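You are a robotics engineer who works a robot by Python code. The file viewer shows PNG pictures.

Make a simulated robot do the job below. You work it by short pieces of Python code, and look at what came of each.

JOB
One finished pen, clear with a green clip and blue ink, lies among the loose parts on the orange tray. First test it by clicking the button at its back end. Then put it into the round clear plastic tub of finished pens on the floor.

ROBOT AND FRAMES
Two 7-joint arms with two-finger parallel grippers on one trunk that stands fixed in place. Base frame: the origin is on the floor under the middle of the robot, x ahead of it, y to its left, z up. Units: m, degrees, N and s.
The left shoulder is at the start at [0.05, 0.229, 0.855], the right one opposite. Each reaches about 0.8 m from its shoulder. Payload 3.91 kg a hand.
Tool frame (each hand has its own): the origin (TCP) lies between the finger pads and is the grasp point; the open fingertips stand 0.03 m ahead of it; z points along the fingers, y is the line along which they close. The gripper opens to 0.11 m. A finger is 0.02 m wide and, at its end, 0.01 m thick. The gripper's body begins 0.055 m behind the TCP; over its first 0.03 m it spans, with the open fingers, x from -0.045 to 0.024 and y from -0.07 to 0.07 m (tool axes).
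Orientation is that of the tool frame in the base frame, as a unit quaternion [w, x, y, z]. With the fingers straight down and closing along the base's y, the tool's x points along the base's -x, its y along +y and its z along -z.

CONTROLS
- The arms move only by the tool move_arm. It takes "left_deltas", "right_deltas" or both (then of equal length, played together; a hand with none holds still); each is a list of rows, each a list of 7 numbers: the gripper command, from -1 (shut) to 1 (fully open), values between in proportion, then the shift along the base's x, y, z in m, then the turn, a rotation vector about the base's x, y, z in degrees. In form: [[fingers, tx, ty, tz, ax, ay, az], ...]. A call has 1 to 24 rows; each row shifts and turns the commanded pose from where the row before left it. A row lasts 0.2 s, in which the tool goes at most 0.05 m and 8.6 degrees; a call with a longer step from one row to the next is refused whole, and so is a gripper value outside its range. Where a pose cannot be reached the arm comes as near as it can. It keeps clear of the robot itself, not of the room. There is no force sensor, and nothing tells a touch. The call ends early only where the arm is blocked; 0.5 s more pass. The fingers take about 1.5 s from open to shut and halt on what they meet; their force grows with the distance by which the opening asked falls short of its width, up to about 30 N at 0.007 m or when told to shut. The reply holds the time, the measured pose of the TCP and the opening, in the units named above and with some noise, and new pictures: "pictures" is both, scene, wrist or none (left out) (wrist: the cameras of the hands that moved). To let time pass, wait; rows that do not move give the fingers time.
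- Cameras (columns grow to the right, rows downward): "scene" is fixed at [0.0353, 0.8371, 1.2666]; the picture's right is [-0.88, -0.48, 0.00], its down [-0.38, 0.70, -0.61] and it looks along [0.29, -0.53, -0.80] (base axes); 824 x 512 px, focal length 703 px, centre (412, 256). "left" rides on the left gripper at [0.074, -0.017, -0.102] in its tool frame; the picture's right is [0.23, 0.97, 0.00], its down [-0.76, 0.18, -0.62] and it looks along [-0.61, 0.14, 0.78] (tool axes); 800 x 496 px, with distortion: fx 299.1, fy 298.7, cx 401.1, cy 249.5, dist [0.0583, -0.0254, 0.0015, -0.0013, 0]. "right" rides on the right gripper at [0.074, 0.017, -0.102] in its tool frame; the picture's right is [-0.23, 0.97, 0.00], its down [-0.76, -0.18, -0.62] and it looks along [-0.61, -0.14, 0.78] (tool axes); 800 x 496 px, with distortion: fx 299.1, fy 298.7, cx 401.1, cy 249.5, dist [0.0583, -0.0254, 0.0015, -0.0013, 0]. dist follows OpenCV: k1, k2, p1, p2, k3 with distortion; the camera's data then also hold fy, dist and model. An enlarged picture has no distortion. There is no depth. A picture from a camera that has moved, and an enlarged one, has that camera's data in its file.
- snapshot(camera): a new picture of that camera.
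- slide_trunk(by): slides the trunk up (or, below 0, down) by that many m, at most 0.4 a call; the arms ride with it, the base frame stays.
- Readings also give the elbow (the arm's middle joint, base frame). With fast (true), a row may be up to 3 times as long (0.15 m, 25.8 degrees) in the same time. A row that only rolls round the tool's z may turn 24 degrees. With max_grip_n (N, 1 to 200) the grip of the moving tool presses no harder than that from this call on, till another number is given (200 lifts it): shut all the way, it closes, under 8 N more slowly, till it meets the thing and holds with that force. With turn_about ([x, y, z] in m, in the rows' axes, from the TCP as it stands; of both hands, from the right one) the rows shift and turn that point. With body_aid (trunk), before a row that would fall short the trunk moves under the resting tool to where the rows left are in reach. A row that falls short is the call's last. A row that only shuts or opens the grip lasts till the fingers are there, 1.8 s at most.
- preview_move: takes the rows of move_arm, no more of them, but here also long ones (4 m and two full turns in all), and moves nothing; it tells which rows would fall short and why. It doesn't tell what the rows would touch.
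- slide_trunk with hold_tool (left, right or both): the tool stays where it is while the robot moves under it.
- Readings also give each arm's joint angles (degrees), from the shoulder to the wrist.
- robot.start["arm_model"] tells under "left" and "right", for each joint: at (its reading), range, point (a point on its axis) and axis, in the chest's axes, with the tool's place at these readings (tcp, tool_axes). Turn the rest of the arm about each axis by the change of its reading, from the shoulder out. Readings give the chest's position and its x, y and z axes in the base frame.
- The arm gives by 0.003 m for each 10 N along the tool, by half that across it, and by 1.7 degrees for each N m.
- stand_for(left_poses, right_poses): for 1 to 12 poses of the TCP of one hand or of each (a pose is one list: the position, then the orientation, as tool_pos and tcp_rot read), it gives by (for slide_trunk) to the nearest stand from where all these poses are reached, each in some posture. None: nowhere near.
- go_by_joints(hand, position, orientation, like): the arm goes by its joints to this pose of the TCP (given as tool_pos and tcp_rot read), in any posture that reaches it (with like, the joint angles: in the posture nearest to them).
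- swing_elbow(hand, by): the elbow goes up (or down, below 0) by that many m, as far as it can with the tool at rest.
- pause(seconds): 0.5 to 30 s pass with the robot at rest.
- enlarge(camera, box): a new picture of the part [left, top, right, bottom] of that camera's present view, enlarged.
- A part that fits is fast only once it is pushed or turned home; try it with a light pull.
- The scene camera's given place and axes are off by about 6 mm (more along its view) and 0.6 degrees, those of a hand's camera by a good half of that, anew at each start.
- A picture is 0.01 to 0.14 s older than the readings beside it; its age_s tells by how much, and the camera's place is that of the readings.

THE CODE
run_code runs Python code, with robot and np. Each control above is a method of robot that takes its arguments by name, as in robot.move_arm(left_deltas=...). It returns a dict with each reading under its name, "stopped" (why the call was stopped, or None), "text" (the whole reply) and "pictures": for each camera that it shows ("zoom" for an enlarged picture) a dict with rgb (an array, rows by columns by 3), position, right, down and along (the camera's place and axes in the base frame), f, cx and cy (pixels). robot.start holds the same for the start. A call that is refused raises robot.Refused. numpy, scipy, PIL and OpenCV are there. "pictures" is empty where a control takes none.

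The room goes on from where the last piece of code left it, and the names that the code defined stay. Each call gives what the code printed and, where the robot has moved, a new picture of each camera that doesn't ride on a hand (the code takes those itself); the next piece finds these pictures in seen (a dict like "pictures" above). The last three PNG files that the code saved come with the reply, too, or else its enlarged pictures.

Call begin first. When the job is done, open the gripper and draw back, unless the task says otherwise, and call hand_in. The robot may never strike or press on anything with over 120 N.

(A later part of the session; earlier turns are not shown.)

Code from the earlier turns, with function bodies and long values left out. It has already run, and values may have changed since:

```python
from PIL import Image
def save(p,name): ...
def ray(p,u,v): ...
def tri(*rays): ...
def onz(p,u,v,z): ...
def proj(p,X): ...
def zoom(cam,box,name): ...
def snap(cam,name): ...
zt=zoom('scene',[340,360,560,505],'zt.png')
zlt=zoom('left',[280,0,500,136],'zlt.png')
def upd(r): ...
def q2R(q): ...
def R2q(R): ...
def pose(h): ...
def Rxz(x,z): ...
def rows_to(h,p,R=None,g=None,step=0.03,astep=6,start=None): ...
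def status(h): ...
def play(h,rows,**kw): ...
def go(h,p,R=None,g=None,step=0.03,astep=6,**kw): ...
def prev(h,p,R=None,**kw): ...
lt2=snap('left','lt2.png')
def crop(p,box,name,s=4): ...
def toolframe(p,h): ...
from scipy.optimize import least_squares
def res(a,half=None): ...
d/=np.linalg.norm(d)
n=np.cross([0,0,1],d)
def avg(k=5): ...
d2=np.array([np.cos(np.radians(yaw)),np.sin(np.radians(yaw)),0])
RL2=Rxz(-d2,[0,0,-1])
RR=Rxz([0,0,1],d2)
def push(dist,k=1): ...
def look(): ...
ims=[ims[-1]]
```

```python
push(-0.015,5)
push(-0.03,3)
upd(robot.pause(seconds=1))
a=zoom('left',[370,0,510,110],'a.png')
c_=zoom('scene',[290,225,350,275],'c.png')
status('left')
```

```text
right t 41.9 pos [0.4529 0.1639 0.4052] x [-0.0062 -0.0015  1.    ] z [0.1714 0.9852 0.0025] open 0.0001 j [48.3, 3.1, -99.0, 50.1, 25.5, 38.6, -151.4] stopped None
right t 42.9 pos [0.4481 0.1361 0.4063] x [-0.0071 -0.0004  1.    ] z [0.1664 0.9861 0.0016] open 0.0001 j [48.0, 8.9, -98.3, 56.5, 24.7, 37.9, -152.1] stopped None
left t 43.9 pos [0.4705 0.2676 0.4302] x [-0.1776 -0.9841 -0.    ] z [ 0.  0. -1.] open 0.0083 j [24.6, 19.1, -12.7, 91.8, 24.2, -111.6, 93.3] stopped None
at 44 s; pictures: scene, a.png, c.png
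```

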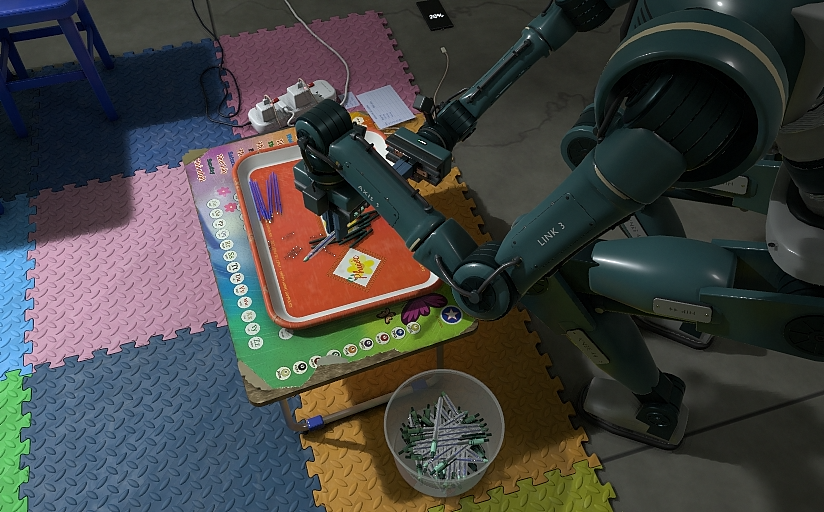

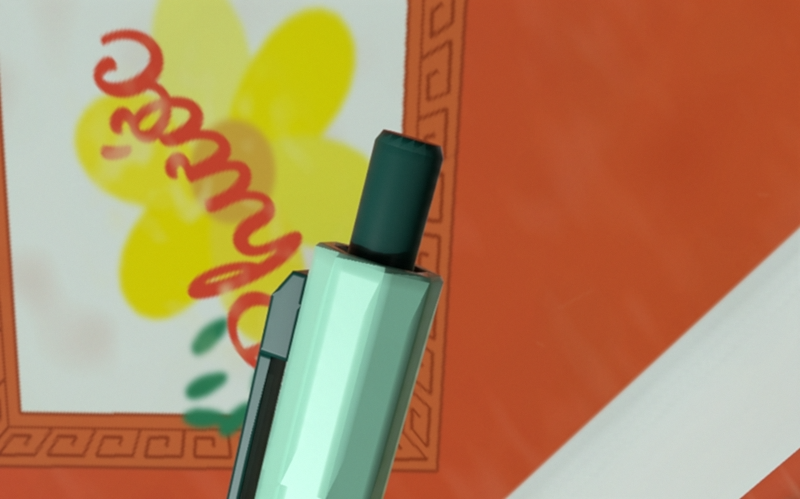

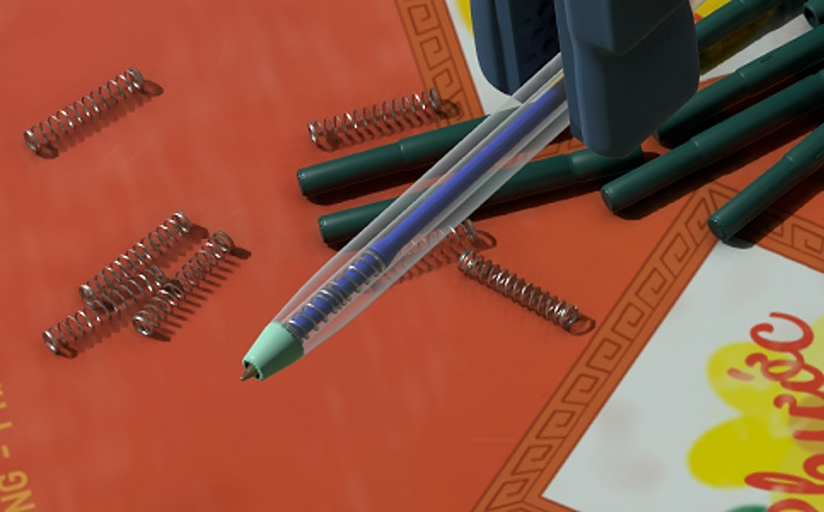

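```python
PR,RRm=pose('right')
go('right',PR-0.09*d2+[0,0,0.07],None,step=0.02)
obs=[(zt,[(392,32),(179,225),(605,232),(392,428),(245,88),(540,90)]),
     (zlt,[(102,90),(392,457),(672,130),(200,365),(590,360)]),
     (lt2,[(291,25),(385,142),(476,45),(320,105)])]
def resid(a):
    out=[]
    for p,pts in obs:
        for u,v in pts:
            X=onz(p,u,v,a[2]); out.append(np.hypot(X[0]-a[0],X[1]-a[1])-a[3])
    return out
s=least_squares(resid,[0.2,0.37,0.15,0.1]);print(s.x,s.fun)
print('top pen btn',tri(ray(zt,352,345),ray(zlt,528,179)))
print('top pen tip',tri(ray(zt,383,120),ray(zlt,198,214)))
print('pen2 btn',tri(ray(zt,344,402),ray(zlt,576,163)))
```

```text
right t 45.5 pos [0.4325 0.0461 0.4757] x [-0.0051 -0.0006  1.    ] z [0.1684 0.9857 0.0014] open 0.0001 j [53.5, 30.8, -97.6, 85.1, 25.6, 30.9, -151.8] stopped None
[0.2276 0.3585 0.113  0.1046] [ 0.0017  0.006  -0.005  -0.0024  0.0035 -0.0018  0.0039 -0.0039  0.0018 -0.0014 -0.0025  0.0037 -0.0046  0.0044 -0.0036]
top pen btn (array([0.2214, 0.4129, 0.0806]), [0.004802796606945728, 0.0048027966069457495])
top pen tip (array([0.2723, 0.2758, 0.0318]), [0.005629547416959573, 0.0056295474169596365])
pen2 btn (array([0.2138, 0.4329, 0.06  ]), [0.005684725335697096, 0.005684725335697102])
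at 45 s; pictures: scene
```

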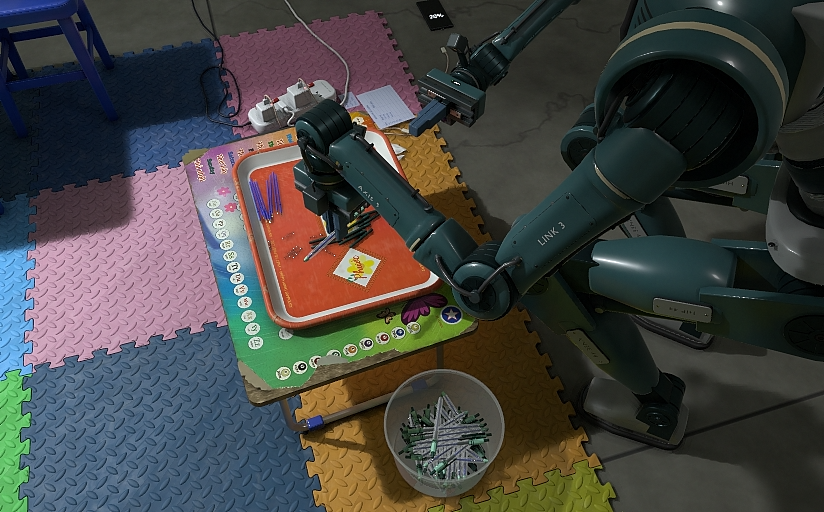

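```python
sc=seen['scene']
for u,v in((478,325),(400,355),(252,403),(470,290)): print(onz(sc,u,v,0.247))
RL3=Rxz(-d,[0,0,-1])
prev('left',[0.26,0.42,0.36],RL3)
go('left',[0.27,0.43,0.38],RL3,step=0.02,astep=4)
t1=snap('left','t1.png')
go('left',[0.18,0.43,0.33],RL3,step=0.02,astep=4)
t2=snap('left','t2.png')
```

```text
[0.2406 0.2307 0.247 ]
[0.3282 0.3448 0.247 ]
[0.4901 0.5315 0.247 ]
[0.284  0.1724 0.247 ]
every row is in reach
left t 48.7 pos [0.2726 0.4287 0.3785] x [-0.6386 -0.7695 -0.0007] z [-0.0044  0.0046 -1.    ] open 0.0083 j [-27.7, 50.2, 11.4, 113.3, 49.4, -86.3, 61.1] stopped None
left t 50.2 pos [0.1788 0.4294 0.3293] x [-0.6372 -0.7707  0.0027] z [-0.001  -0.0027 -1.    ] open 0.0083 j [-47.7, 41.9, 18.6, 115.9, 43.9, -73.4, 54.9] stopped None
at 50 s; pictures: scene, t1.png, t2.png
```

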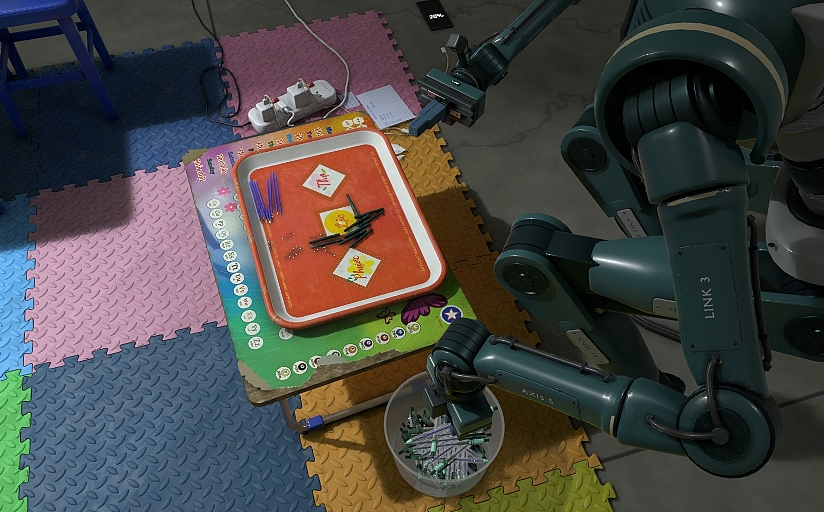

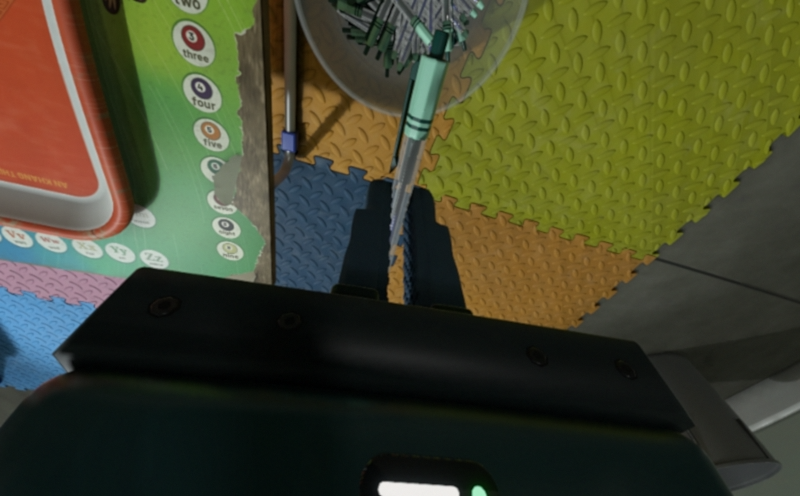

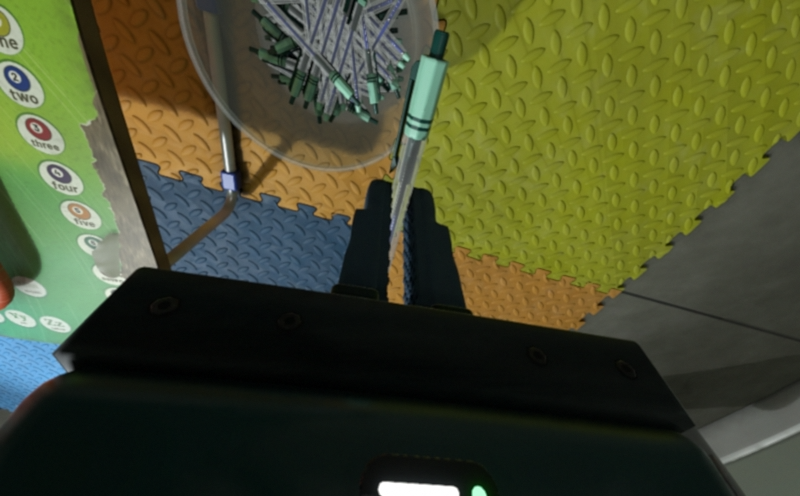

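```python
zt2=zoom('left',[170,0,470,186],'zt2.png')
go('left',[0.175,0.31,0.36],RL3,step=0.02,astep=4)
t3=snap('left','t3.png')
zt3=zoom('left',[240,0,600,230],'zt3.png')
```

```text
left t 52.1 pos [0.1745 0.3126 0.3602] x [-0.6421 -0.7667 -0.0018] z [ 0.0018  0.0008 -1.    ] open 0.0083 j [-43.3, 36.4, 3.6, 133.3, 28.3, -85.6, 71.9] stopped None
at 52 s; pictures: scene, zt2.png, t3.png, zt3.png
```

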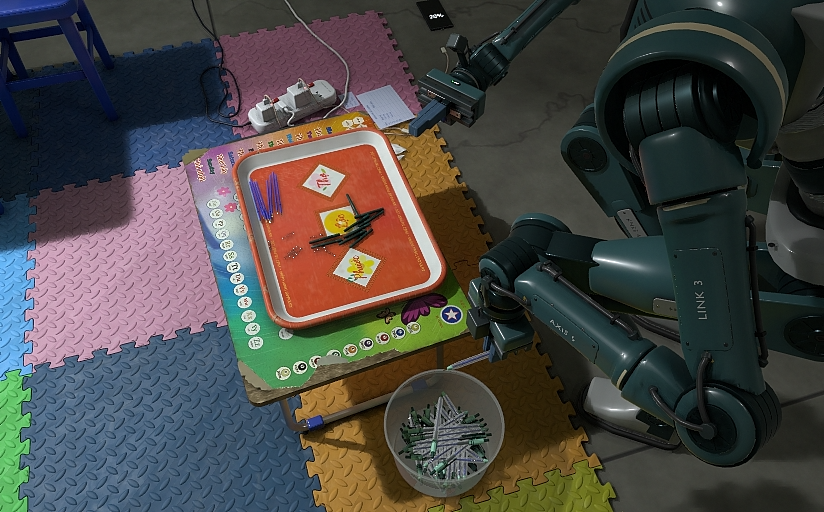

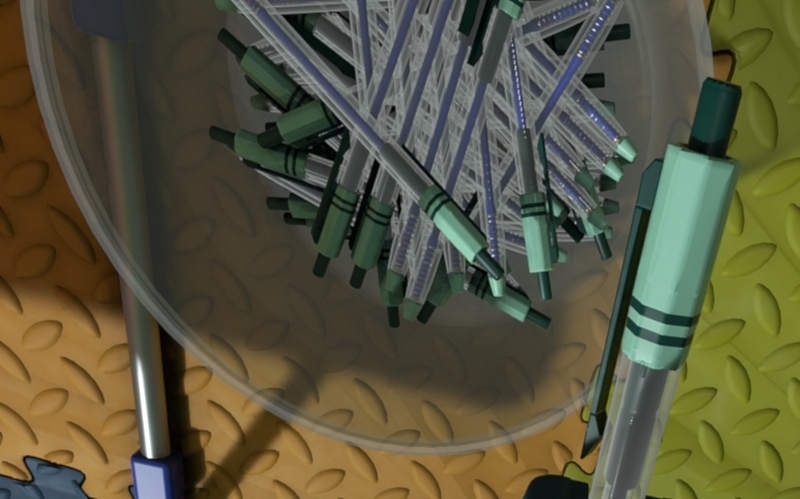

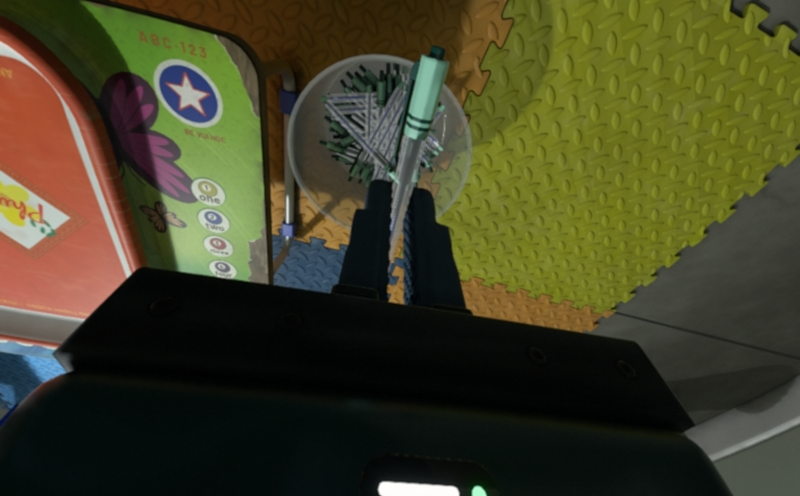

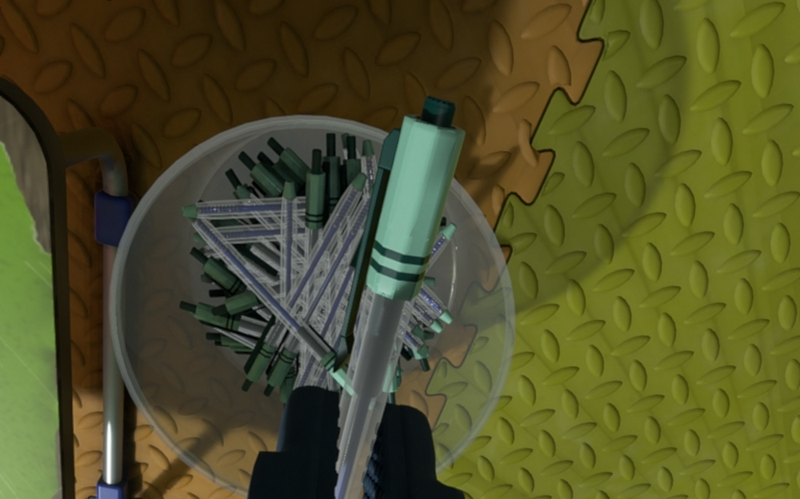

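```python
PL,RLm=pose('left')
a=zoom('left',[370,0,510,110],'a.png')
c_=zoom('scene',[430,280,580,400],'c.png')
print('level tip would be at',proj(c_,PL+RLm.apply([-0.072,0,0.024])),'button',proj(c_,PL+RLm.apply([0.071,0,0.024])),'finger',proj(c_,PL+RLm.apply([0,0,0.024])))
rr=snap('right','rr.png')
print(proj(rr,PL))
```

```text
level tip would be at [197.409  375.1668] button [564.0339 246.3307] finger [384.744  309.3352]
[201.9536 249.4913]
at 52 s; pictures: a.png, c.png, rr.png
```

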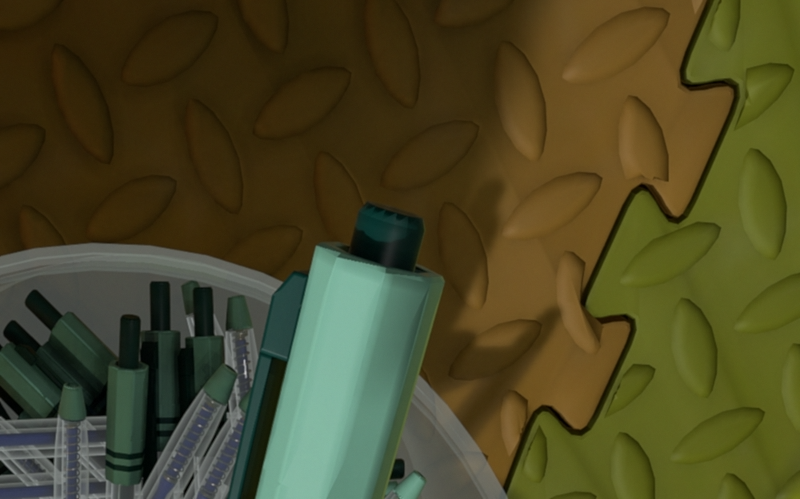

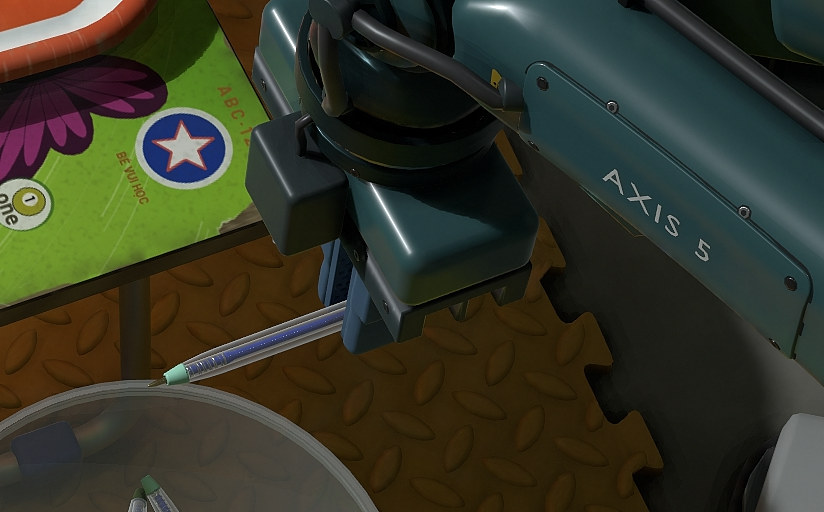

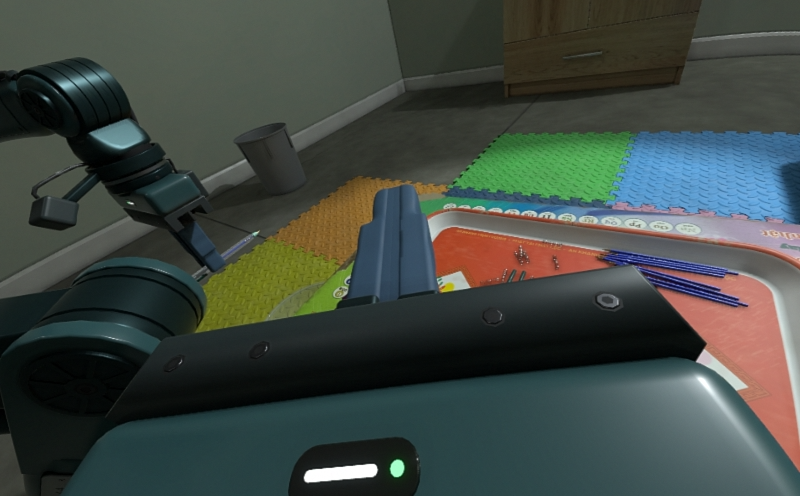

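```python
print('button at',PL+RLm.apply([0.067,0,0.024]))
print('knee outer face approx',tri(ray(seen['scene'],525,272),ray(rr,150,262)))
go('left',[0.195,0.37,0.36],RL3,step=0.01,astep=4)
upd(robot.pause(seconds=1))
PL,RLm=pose('left')
a=zoom('left',[370,0,510,110],'a.png')
u,v=proj(seen['scene'],PL+RLm.apply([-0.06,0,0.024]))
c_=zoom('scene',[u-35,v-25,u+35,v+25],'c.png')
```

```text
button at [0.1315 0.2613 0.3361]
knee outer face approx (array([0.1886, 0.2141, 0.4126]), [0.00400243904431503, 0.004002439044314902])
left t 53.8 pos [0.1948 0.3676 0.3606] x [-0.6386 -0.7695  0.0062] z [-0.0011 -0.0071 -1.    ] open 0.0083 j [-43.1, 40.4, 12.8, 126.8, 38.4, -83.2, 65.1] stopped None
at 55 s; pictures: scene, a.png, c.png
```

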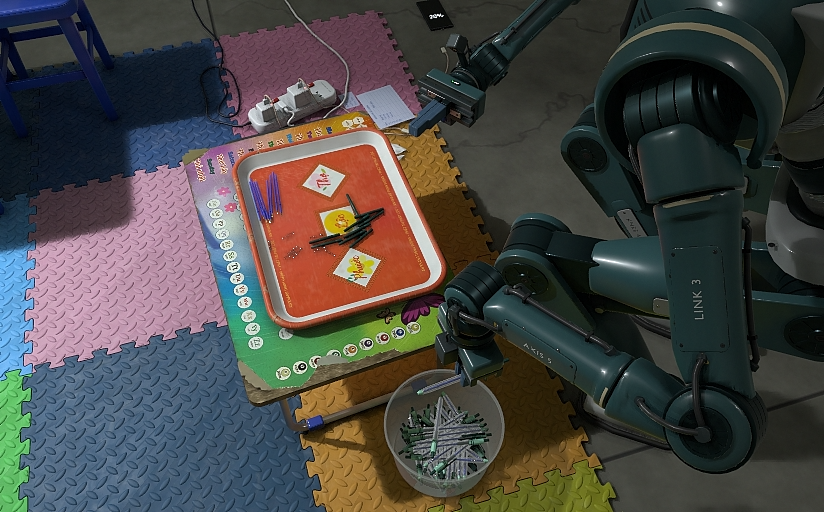

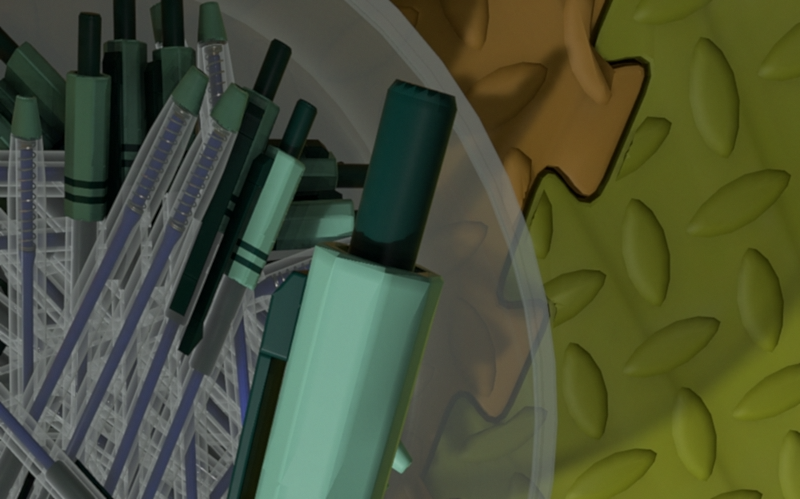

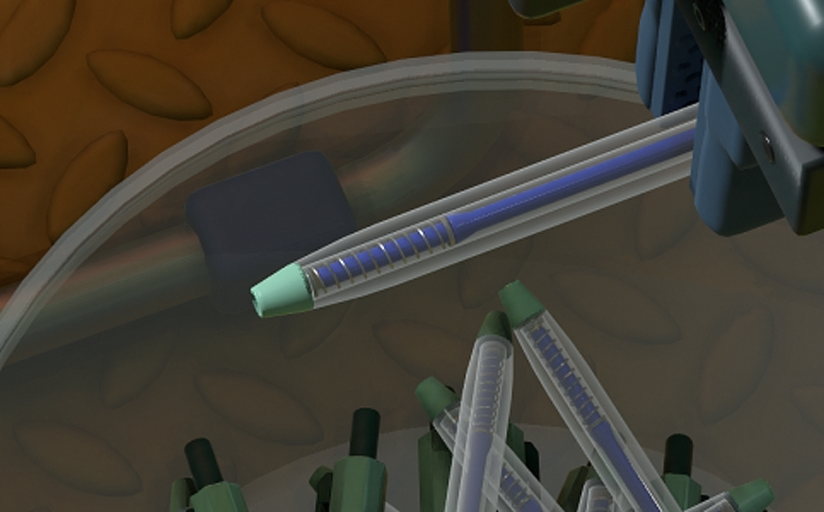

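```python
go('left',[0.27,0.42,0.41],RL3,step=0.02,astep=4)
go('left',[0.47,0.269,0.43],RL2,step=0.02,astep=4)
PL,RLm=pose('left')
Bw=PL+RLm.apply([0.074,0,0.025]);print(Bw)
go('right',Bw-d2*0.075,RR,step=0.02)
go('right',Bw-d2*0.037,RR,step=0.01)
a=zoom('left',[370,0,510,110],'a.png')
zr3=zoom('right',[330,110,470,230],'zr3.png')
c_=zoom('scene',[290,225,350,275],'c.png')
```

```text
left t 56.4 pos [0.2693 0.421  0.4103] x [-0.6386 -0.7695 -0.008 ] z [ 0.0029  0.008  -1.    ] open 0.0083 j [-28.7, 49.2, 16.2, 119.0, 50.2, -92.0, 62.2] stopped None
left t 59.5 pos [0.4687 0.2693 0.4285] x [-0.1761 -0.9843  0.011 ] z [ 0.0018 -0.0115 -0.9999] open 0.0083 j [26.6, 26.7, -20.7, 92.3, 34.6, -107.5, 100.4] stopped None
[0.4557 0.1962 0.4043]
right t 61.0 pos [0.4409 0.1229 0.4048] x [ 0.002  -0.0002  1.    ] z [ 0.1634  0.9866 -0.0002] open 0.0001 j [47.7, 11.5, -98.4, 59.6, 24.8, 37.6, -152.6] stopped None
right t 62.2 pos [0.4499 0.1597 0.4045] x [ 0.002  -0.0002  1.    ] z [ 0.1734  0.9849 -0.0002] open 0.0001 j [47.4, 4.4, -97.5, 52.0, 24.0, 37.4, -151.2] stopped None
at 62 s; pictures: scene, a.png, zr3.png, c.png
```

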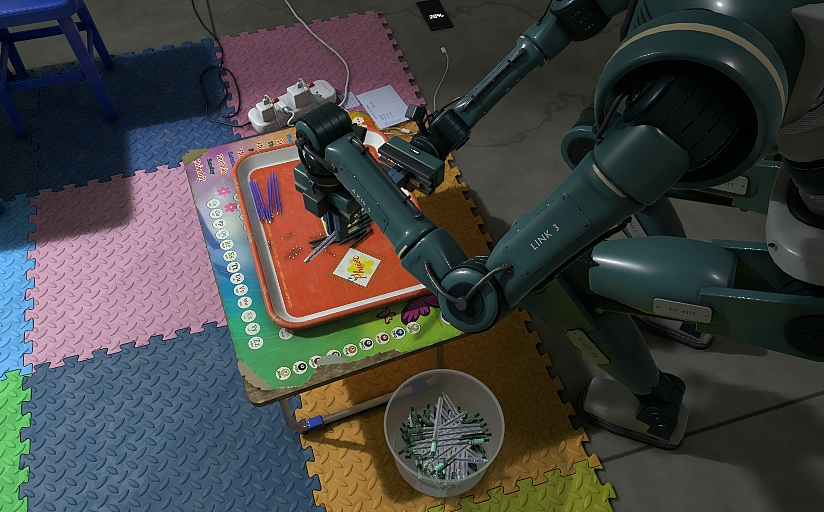

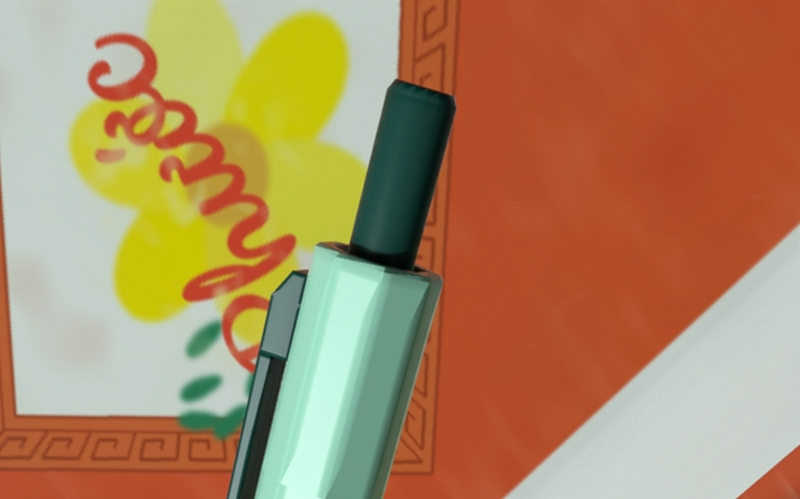

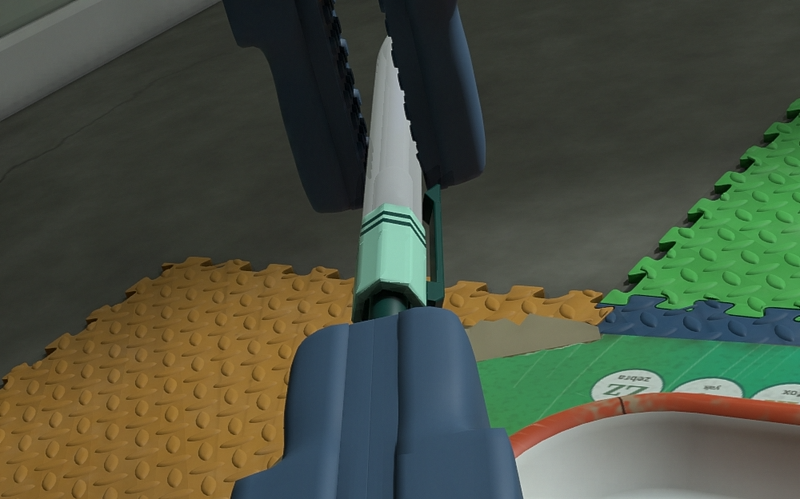

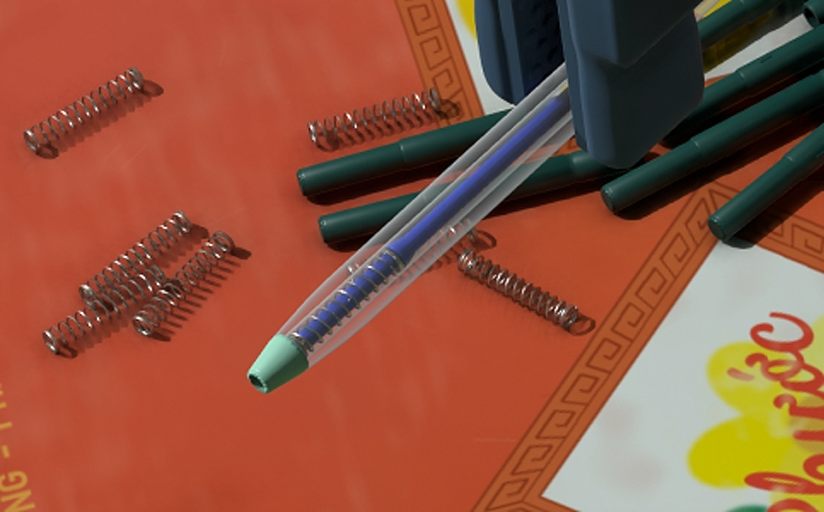

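```python
push(0.009,4); ims=[look()]
push(0.005,3); upd(robot.pause(seconds=0.5)); ims.append(look())
push(0.002,1); upd(robot.pause(seconds=0.5)); ims.append(look())
Image.fromarray(np.hstack(ims)).save('seq.png')
```

```text
right t 63.4 pos [0.453  0.1689 0.4034] x [0.0011 0.0009 1.    ] z [ 0.1762  0.9843 -0.0011] open 0.0001 j [47.4, 2.6, -97.5, 49.7, 23.8, 37.7, -150.6] stopped None
right t 64.4 pos [0.4524 0.1722 0.4041] x [0.0011 0.0009 1.    ] z [ 0.1784  0.984  -0.0011] open 0.0001 j [47.4, 1.8, -97.5, 48.7, 23.7, 37.8, -150.4] stopped None
right t 65.4 pos [0.4529 0.1744 0.4046] x [0.0022 0.0018 1.    ] z [ 0.1753  0.9845 -0.0022] open 0.0001 j [47.3, 1.4, -97.4, 48.3, 23.6, 37.8, -150.4] stopped None
at 66 s; pictures: scene, seq.png
```

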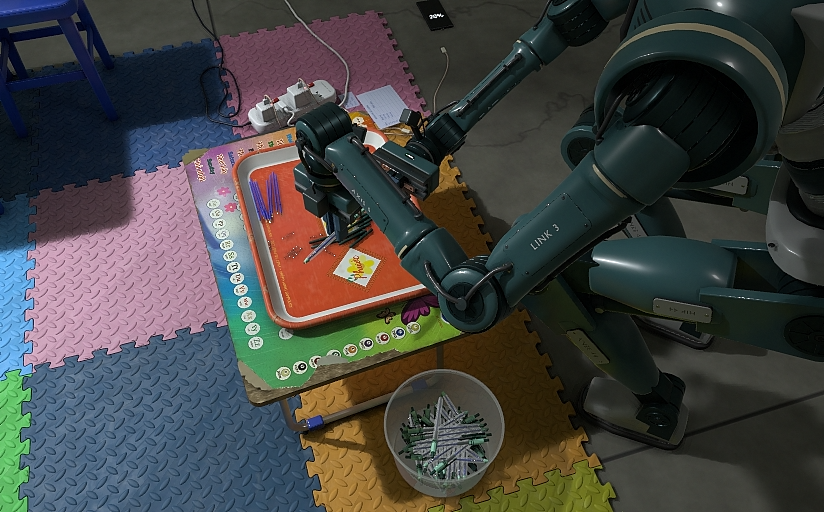

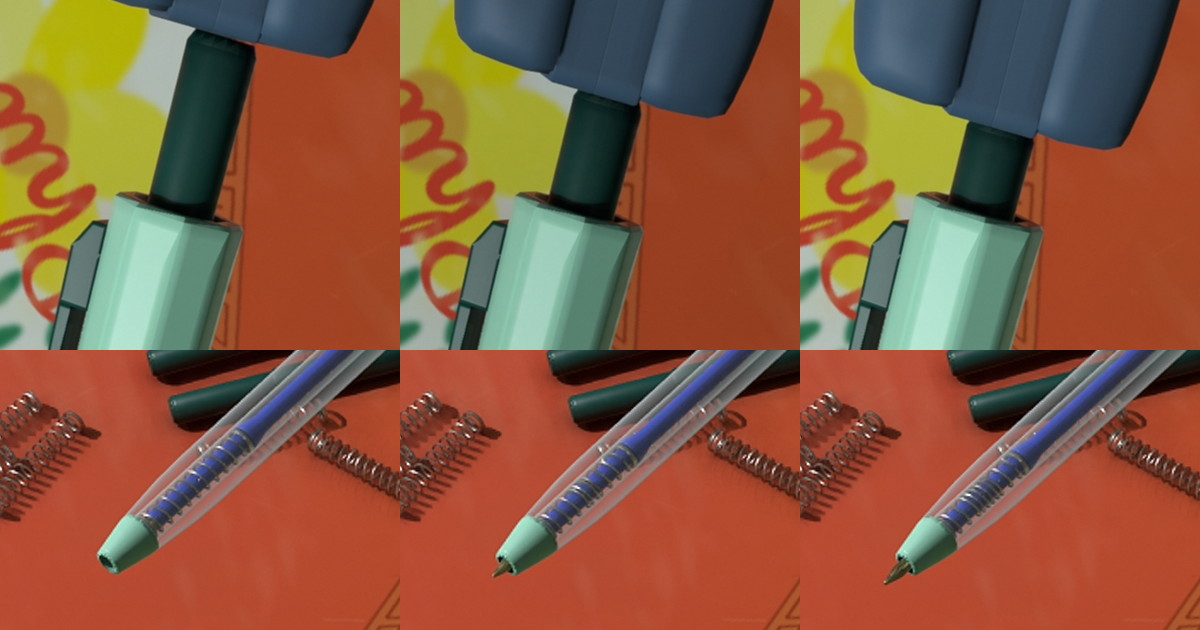

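```python
push(0.0037,2); upd(robot.pause(seconds=0.5)); ims=[look()]
push(-0.015,5); ims.append(look())
push(-0.03,3); upd(robot.pause(seconds=1)); ims.append(look())
Image.fromarray(np.hstack(ims)).save('seq.png')
obs=[(zlt,[(102,90),(392,457),(672,130),(200,365),(590,360)]),
     (lt2,[(291,25),(385,142),(476,45),(320,105)]),
     (zt2,[(22,5),(60,190),(150,320),(440,455),(585,410),(710,50)]),
     (zt3,[(300,115),(110,295),(515,320),(170,165),(170,455),(480,440)]),
     (t1,[(297,10),(390,115),(527,5)])]
s=least_squares(resid,[0.2,0.37,0.15,0.1]);print(s.x,s.fun)
print('top pen btn',tri(ray(zt2,498,273),ray(zlt,528,179)))
print('top pen tip',tri(ray(zt3,186,212),ray(zlt,190,208)))
print('pen2 btn',tri(ray(zt2,546,298),ray(zlt,576,163)))
print('pen2 band',tri(ray(zt2,533,195),ray(zlt,503,100)))
print('top pen band',tri(ray(zt2,428,195),ray(zlt,436,187)))
for p,u,v in((t3,262,100),(t3,268,280),(t1,258,5),(t1,272,280),(t2,78,5),(t2,165,262)): print('edge',onz(p,u,v,0.247))
```

```text
right t 66.6 pos [0.454  0.176  0.4033] x [ 0.002  -0.0002  1.    ] z [ 0.1773  0.9842 -0.0002] open 0.0001 j [47.3, 0.6, -97.5, 47.2, 23.5, 38.1, -150.1] stopped None
right t 68.5 pos [0.4525 0.1631 0.4035] x [0.0022 0.0018 1.    ] z [ 0.1793  0.9838 -0.0022] open 0.0001 j [47.2, 3.6, -97.0, 50.9, 23.1, 37.4, -150.5] stopped None
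right t 69.4 pos [0.4451 0.1328 0.4051] x [0.0022 0.0018 1.    ] z [ 0.1753  0.9845 -0.0022] open 0.0001 j [47.6, 9.7, -97.7, 58.0, 24.7, 36.7, -152.4] stopped None
[0.2218 0.357  0.1424 0.1002] [-0.     -0.0021  0.0007 -0.0019 -0.0012 -0.0013 -0.0042  0.0026 -0.0058 -0.0007  0.0037  0.0027  0.0005  0.0015 -0.0021  0.003   0.0017 -0.0018  0.0034
  0.0016 -0.001   0.0003  0.0009 -0.0006]
top pen btn (array([0.2132, 0.4067, 0.1312]), [0.0008456427375925189, 0.0008456427375925248])
top pen tip (array([0.2592, 0.2784, 0.0798]), [0.0014164850631112843, 0.001416485063111293])
pen2 btn (array([0.2057, 0.4244, 0.1134]), [0.0009880488782584977, 0.0009880488782584291])
pen2 band (array([0.1929, 0.3927, 0.1186]), [0.0004346490821504261, 0.00043464908215052565])
top pen band (array([0.2238, 0.3759, 0.1221]), [0.0004893193769547637, 0.0004893193769547484])
edge [0.2429 0.2468 0.247 ]
edge [0.3536 0.3733 0.247 ]
edge [0.3116 0.325  0.247 ]
edge [0.4608 0.5037 0.247 ]
edge [0.2835 0.2943 0.247 ]
edge [0.3871 0.4219 0.247 ]
at 70 s; pictures: scene, seq.png
```

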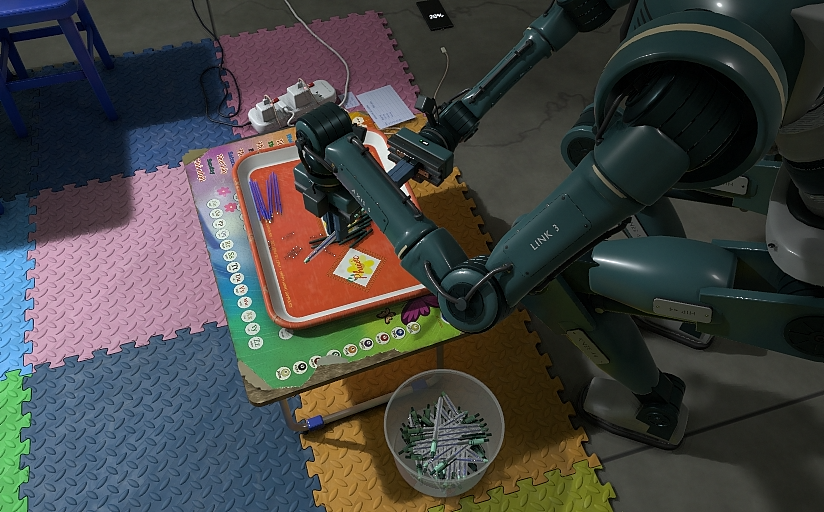

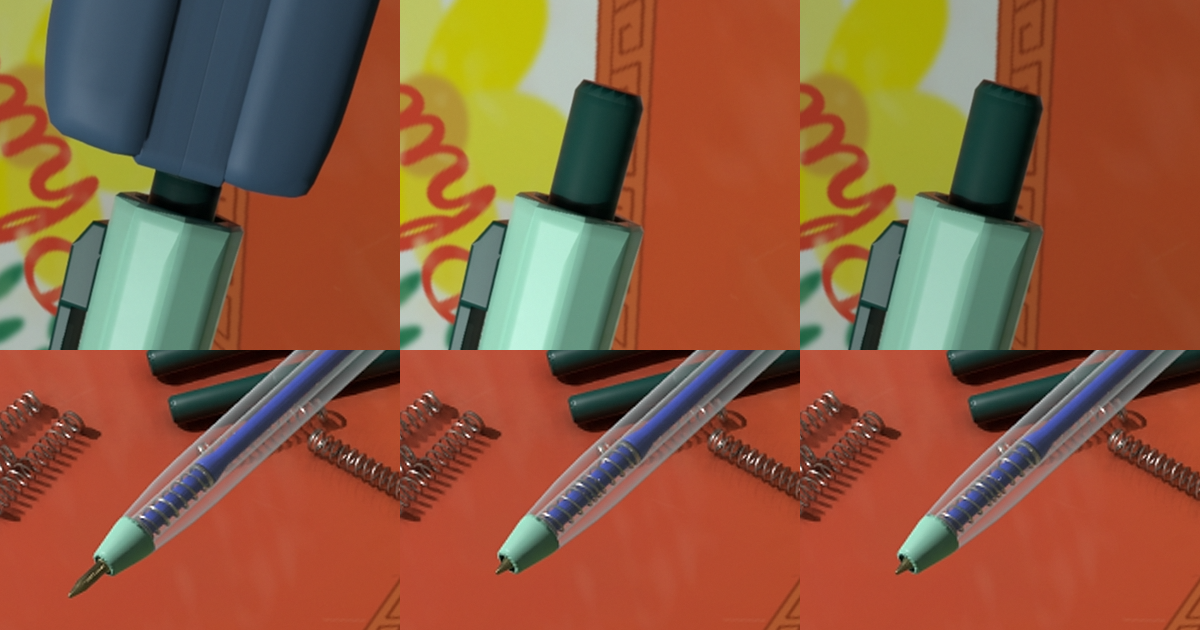

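```python
PR,RRm=pose('right')
go('right',PR-0.09*d2+[0,0,0.07],None,step=0.02)
go('left',[0.27,0.43,0.39],RL3,step=0.02,astep=4)
go('left',[0.20,0.41,0.33],RL3,step=0.02,astep=4)
go('left',[0.165,0.375,0.24],RL3,step=0.015,astep=4)
u1=snap('left','u1.png')
zu1=zoom('left',[150,0,550,248],'zu1.png')
```

```text
right t 72.0 pos [0.4283 0.045  0.4755] x [0.0011 0.0009 1.    ] z [ 0.1744  0.9847 -0.0011] open 0.0001 j [52.8, 31.5, -96.6, 86.5, 25.2, 29.5, -151.6] stopped None
left t 75.0 pos [0.2712 0.4291 0.3905] x [-0.6352 -0.7723 -0.0097] z [ 0.0012  0.0116 -0.9999] open 0.0083 j [-29.9, 55.2, 11.3, 115.1, 52.4, -83.9, 65.0] stopped None
left t 76.5 pos [0.2    0.412  0.3301] x [-0.6434 -0.7655 -0.0008] z [-0.0008  0.0018 -1.    ] open 0.0083 j [-43.8, 47.2, 11.4, 116.5, 43.3, -73.0, 62.6] stopped None
left t 78.4 pos [0.165 0.375 0.241] x [-0.6338 -0.7735  0.0026] z [ 0.0026 -0.0054 -1.    ] open 0.0083 j [-39.4, 38.0, -1.6, 105.5, 31.5, -62.3, 62.4] stopped None
at 78 s; pictures: scene, u1.png, zu1.png
```

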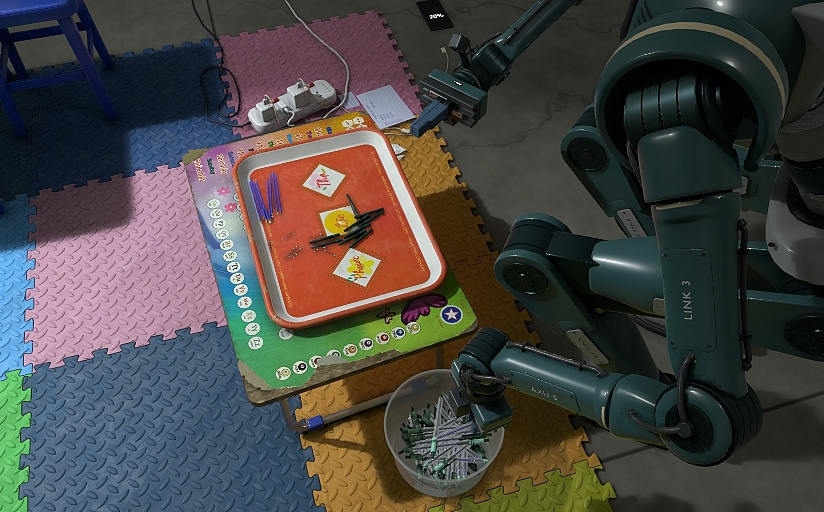

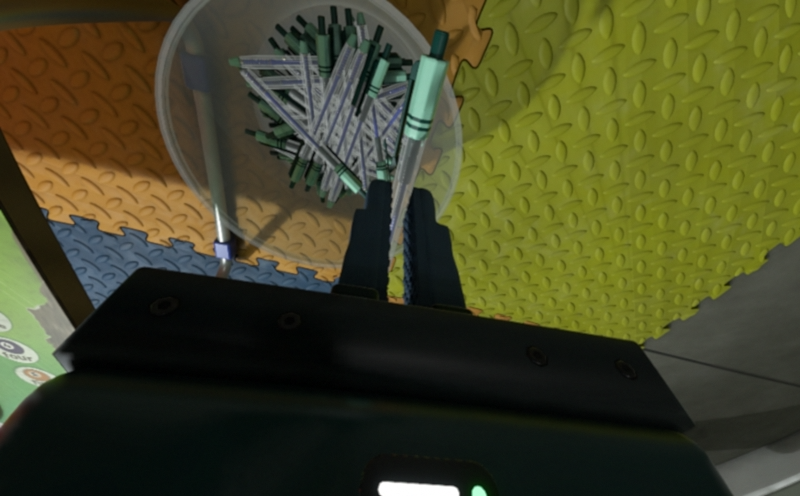

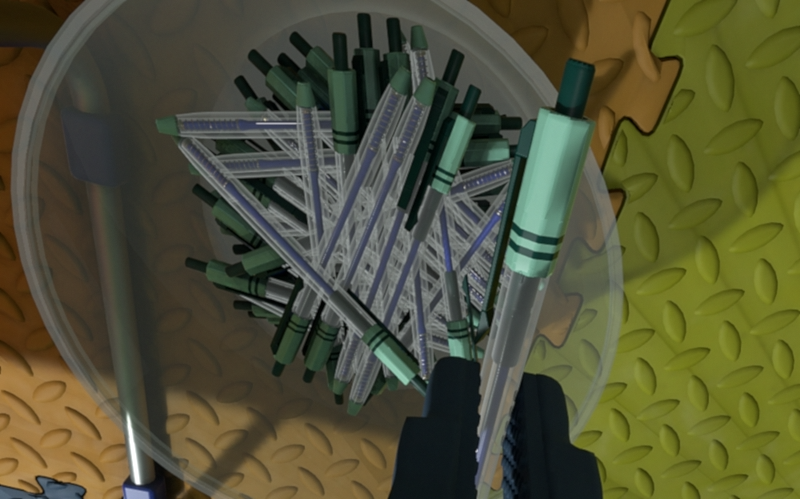

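```python
go('left',[0.155,0.425,0.245],RL3,step=0.015,astep=4)
zu2=zoom('left',[70,0,470,248],'zu2.png')
go('left',[0.20,0.37,0.255],RL3,step=0.015,astep=4)
zu3=zoom('left',[200,0,600,248],'zu3.png')
```

```text
left t 79.6 pos [0.1567 0.4258 0.2452] x [-0.6407 -0.7678  0.0036] z [-0.0036 -0.0017 -1.    ] open 0.0083 j [-42.8, 42.8, 3.5, 101.6, 39.3, -58.5, 56.4] stopped None
left t 81.0 pos [0.1998 0.368  0.2536] x [-0.6407 -0.7678  0.0036] z [-0.0036 -0.0017 -1.    ] open 0.0083 j [-33.2, 38.6, -3.3, 106.3, 31.9, -68.5, 63.7] stopped None
at 81 s; pictures: scene, zu2.png, zu3.png
```

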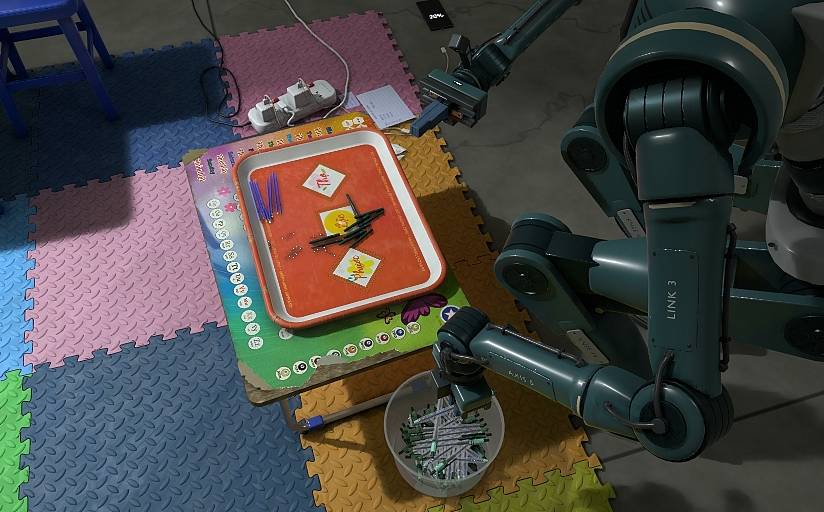

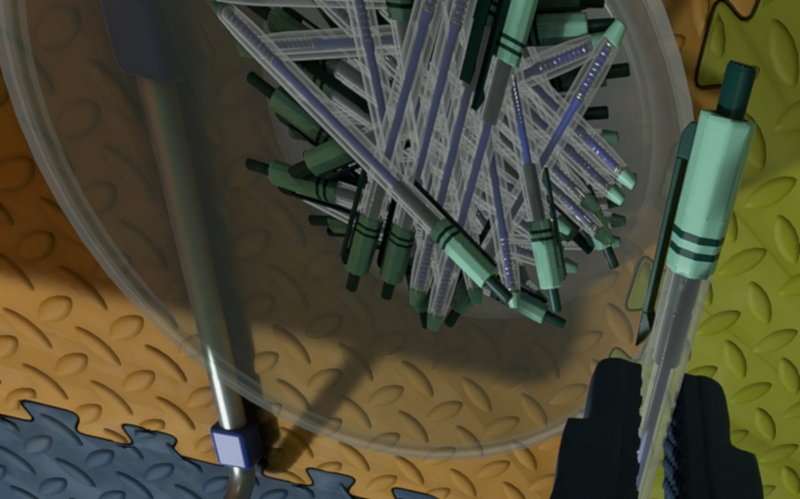

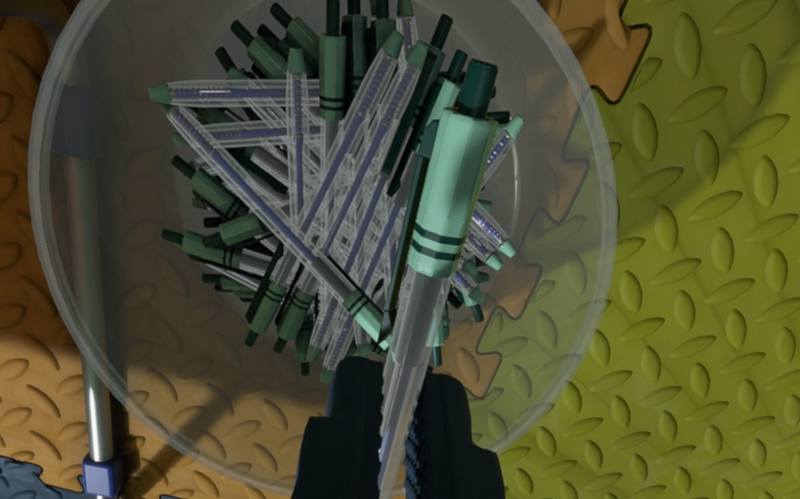

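```python
obs=[(zu1,[(14,200),(70,15),(50,355),(150,480),(623,270),(480,10),(590,425)]),
     (zu2,[(0,50),(60,220),(160,340),(470,457),(695,110),(660,10)]),
     (zu3,[(30,185),(65,10),(70,330),(200,470),(618,225),(535,0),(560,400)]),
     (zlt,[(102,90),(392,457),(672,130)]),(zt3,[(300,115),(110,295),(515,320),(170,165)]),(zt2,[(22,5),(440,455),(710,50)])]
s=least_squares(resid,[0.2,0.37,0.15,0.1]);print(s.x,s.fun)
def T3(name,*a):
    x,e=tri(*[ray(p,u,v) for p,u,v in a]);print(name,x,np.round(e,4),'along',(x-[*s.x[:2],0])@d,'across',(x-[*s.x[:2],0])@n)
T3('A band',(zu1,372,333),(zu2,440,228),(zu3,354,300))
T3('A tip',(zu1,177,137),(zu2,213,5),(zu3,166,104))
T3('A btn',(zu2,507,298),(zt2,498,273),(zlt,528,179))
T3('B btn',(zu1,277,375),(zu2,352,290),(zu3,249,345))
T3('B tip',(zu1,404,69),(zu3,397,32))
T3('C btn',(zu1,307,381),(zu2,386,298),(zu3,280,350))
T3('C tip',(zu1,428,79),(zu3,423,42))
T3('D tip',(zu1,341,394),(zu2,418,312),(zu3,313,362))
T3('D btn',(zu1,458,51),(zu3,445,15))
T3('E tip',(zu1,354,414),(zu2,433,330),(zu3,327,382))
T3('E btn',(zu1,474,87),(zu3,460,51))
T3('E band',(zu1,440,188),(zu2,508,58))
T3('F band',(zu1,457,323),(zu2,542,222))
T3('F btn',(zu2,556,310),(zu3,437,365),(zt2,546,298))
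T3('G tip',(zu2,622,22),(zu3,520,118))
```

```text
[0.2234 0.3564 0.139  0.101 ] [-0.0012  0.0007  0.0023  0.0073  0.0001  0.0012 -0.     -0.004  -0.0006 -0.0001 -0.0016  0.002  -0.0002 -0.0011  0.0016 -0.002   0.0001 -0.0018 -0.001
 -0.0018 -0.0007 -0.0034  0.0016  0.0019  0.0002 -0.0003  0.0018 -0.0013  0.0011 -0.0009]
A band [0.23   0.3777 0.0904] [0.0006 0.0002 0.0005] along 0.020674536093720507 across 0.008540955401726655
A tip [0.2655 0.2822 0.0614] [0.0005 0.0009 0.0007] along -0.030078857608207537 across -0.07979376013455015
A btn [0.2156 0.4087 0.112 ] [0.001  0.0021 0.0013] along 0.03529155717157705 across 0.039460417053452566
B btn [0.2967 0.383  0.061 ] [0.0005 0.0004 0.0005] along 0.06735321072728574 across -0.03936767442117923
B tip [0.1704 0.3034 0.0746] [0.0002 0.0002] along -0.07456459479761385 across 0.006842589673400391
C btn [0.2845 0.3925 0.0617] [0.0009 0.0009 0.0011] along 0.06683762191664243 across -0.023865094183056646
C tip [0.1633 0.3099 0.0824] [0.0004 0.0004] along -0.07414594869715732 across 0.01644377916375946
D tip [0.2696 0.4029 0.0709] [0.0004 0.0016 0.0012] along 0.0653528849611256 across -0.005814626544969047
D btn [0.1518 0.3075 0.0558] [0.0002 0.0002] along -0.08337129798002794 across 0.023752413157800932
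E tip [0.2656 0.4117 0.0795] [0.0003 0.0006 0.0006] along 0.06949174647001405 across 0.0029348681075138166
E btn [0.1513 0.32   0.0602] [0.0002 0.0002] along -0.07403021720042668 across 0.03211060286237475
E band [0.1794 0.3439 0.0653] [0.0003 0.0003] along -0.0377271033785765 across 0.02587937530069367
F band [0.2009 0.3981 0.0635] [0.0007 0.0007] along 0.017720264179683344 across 0.04402369153131903
F btn [0.2135 0.4316 0.0716] [0.0002 0.0002 0.0004] along 0.0515271288737724 across 0.055685468150998535
G tip [0.1368 0.3537 0.0488] [0.0003 0.0003] along -0.05743788610844254 across 0.06486434797528774
at 81 s; pictures: none, as the robot has not moved
```

```python
C=np.array([*s.x[:2],0])-0.005*d+0.015*n
prev('left',[C[0],C[1],0.13],RL3)
go('left',[C[0],C[1],0.22],RL3,step=0.012)
go('left',[C[0],C[1],0.16],RL3,step=0.01)
v1=zoom('left',[200,0,600,300],'v1.png')
v2=zoom('scene',[340,340,560,505],'v2.png')
```

```text
every row is in reach
left t 82.0 pos [0.2089 0.3612 0.2203] x [-0.6407 -0.7678 -0.0063] z [ 0.0046  0.0044 -1.    ] open 0.0083 j [-28.3, 35.2, -7.1, 98.7, 29.0, -65.1, 62.1] stopped None
left t 83.9 pos [0.2073 0.3645 0.1586] x [-0.6407 -0.7678 -0.0071] z [ 0.0037  0.0062 -1.    ] open 0.0083 j [-22.2, 30.5, -11.0, 83.2, 27.5, -56.4, 57.3] stopped None
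at 84 s; pictures: scene, v1.png, v2.png
```

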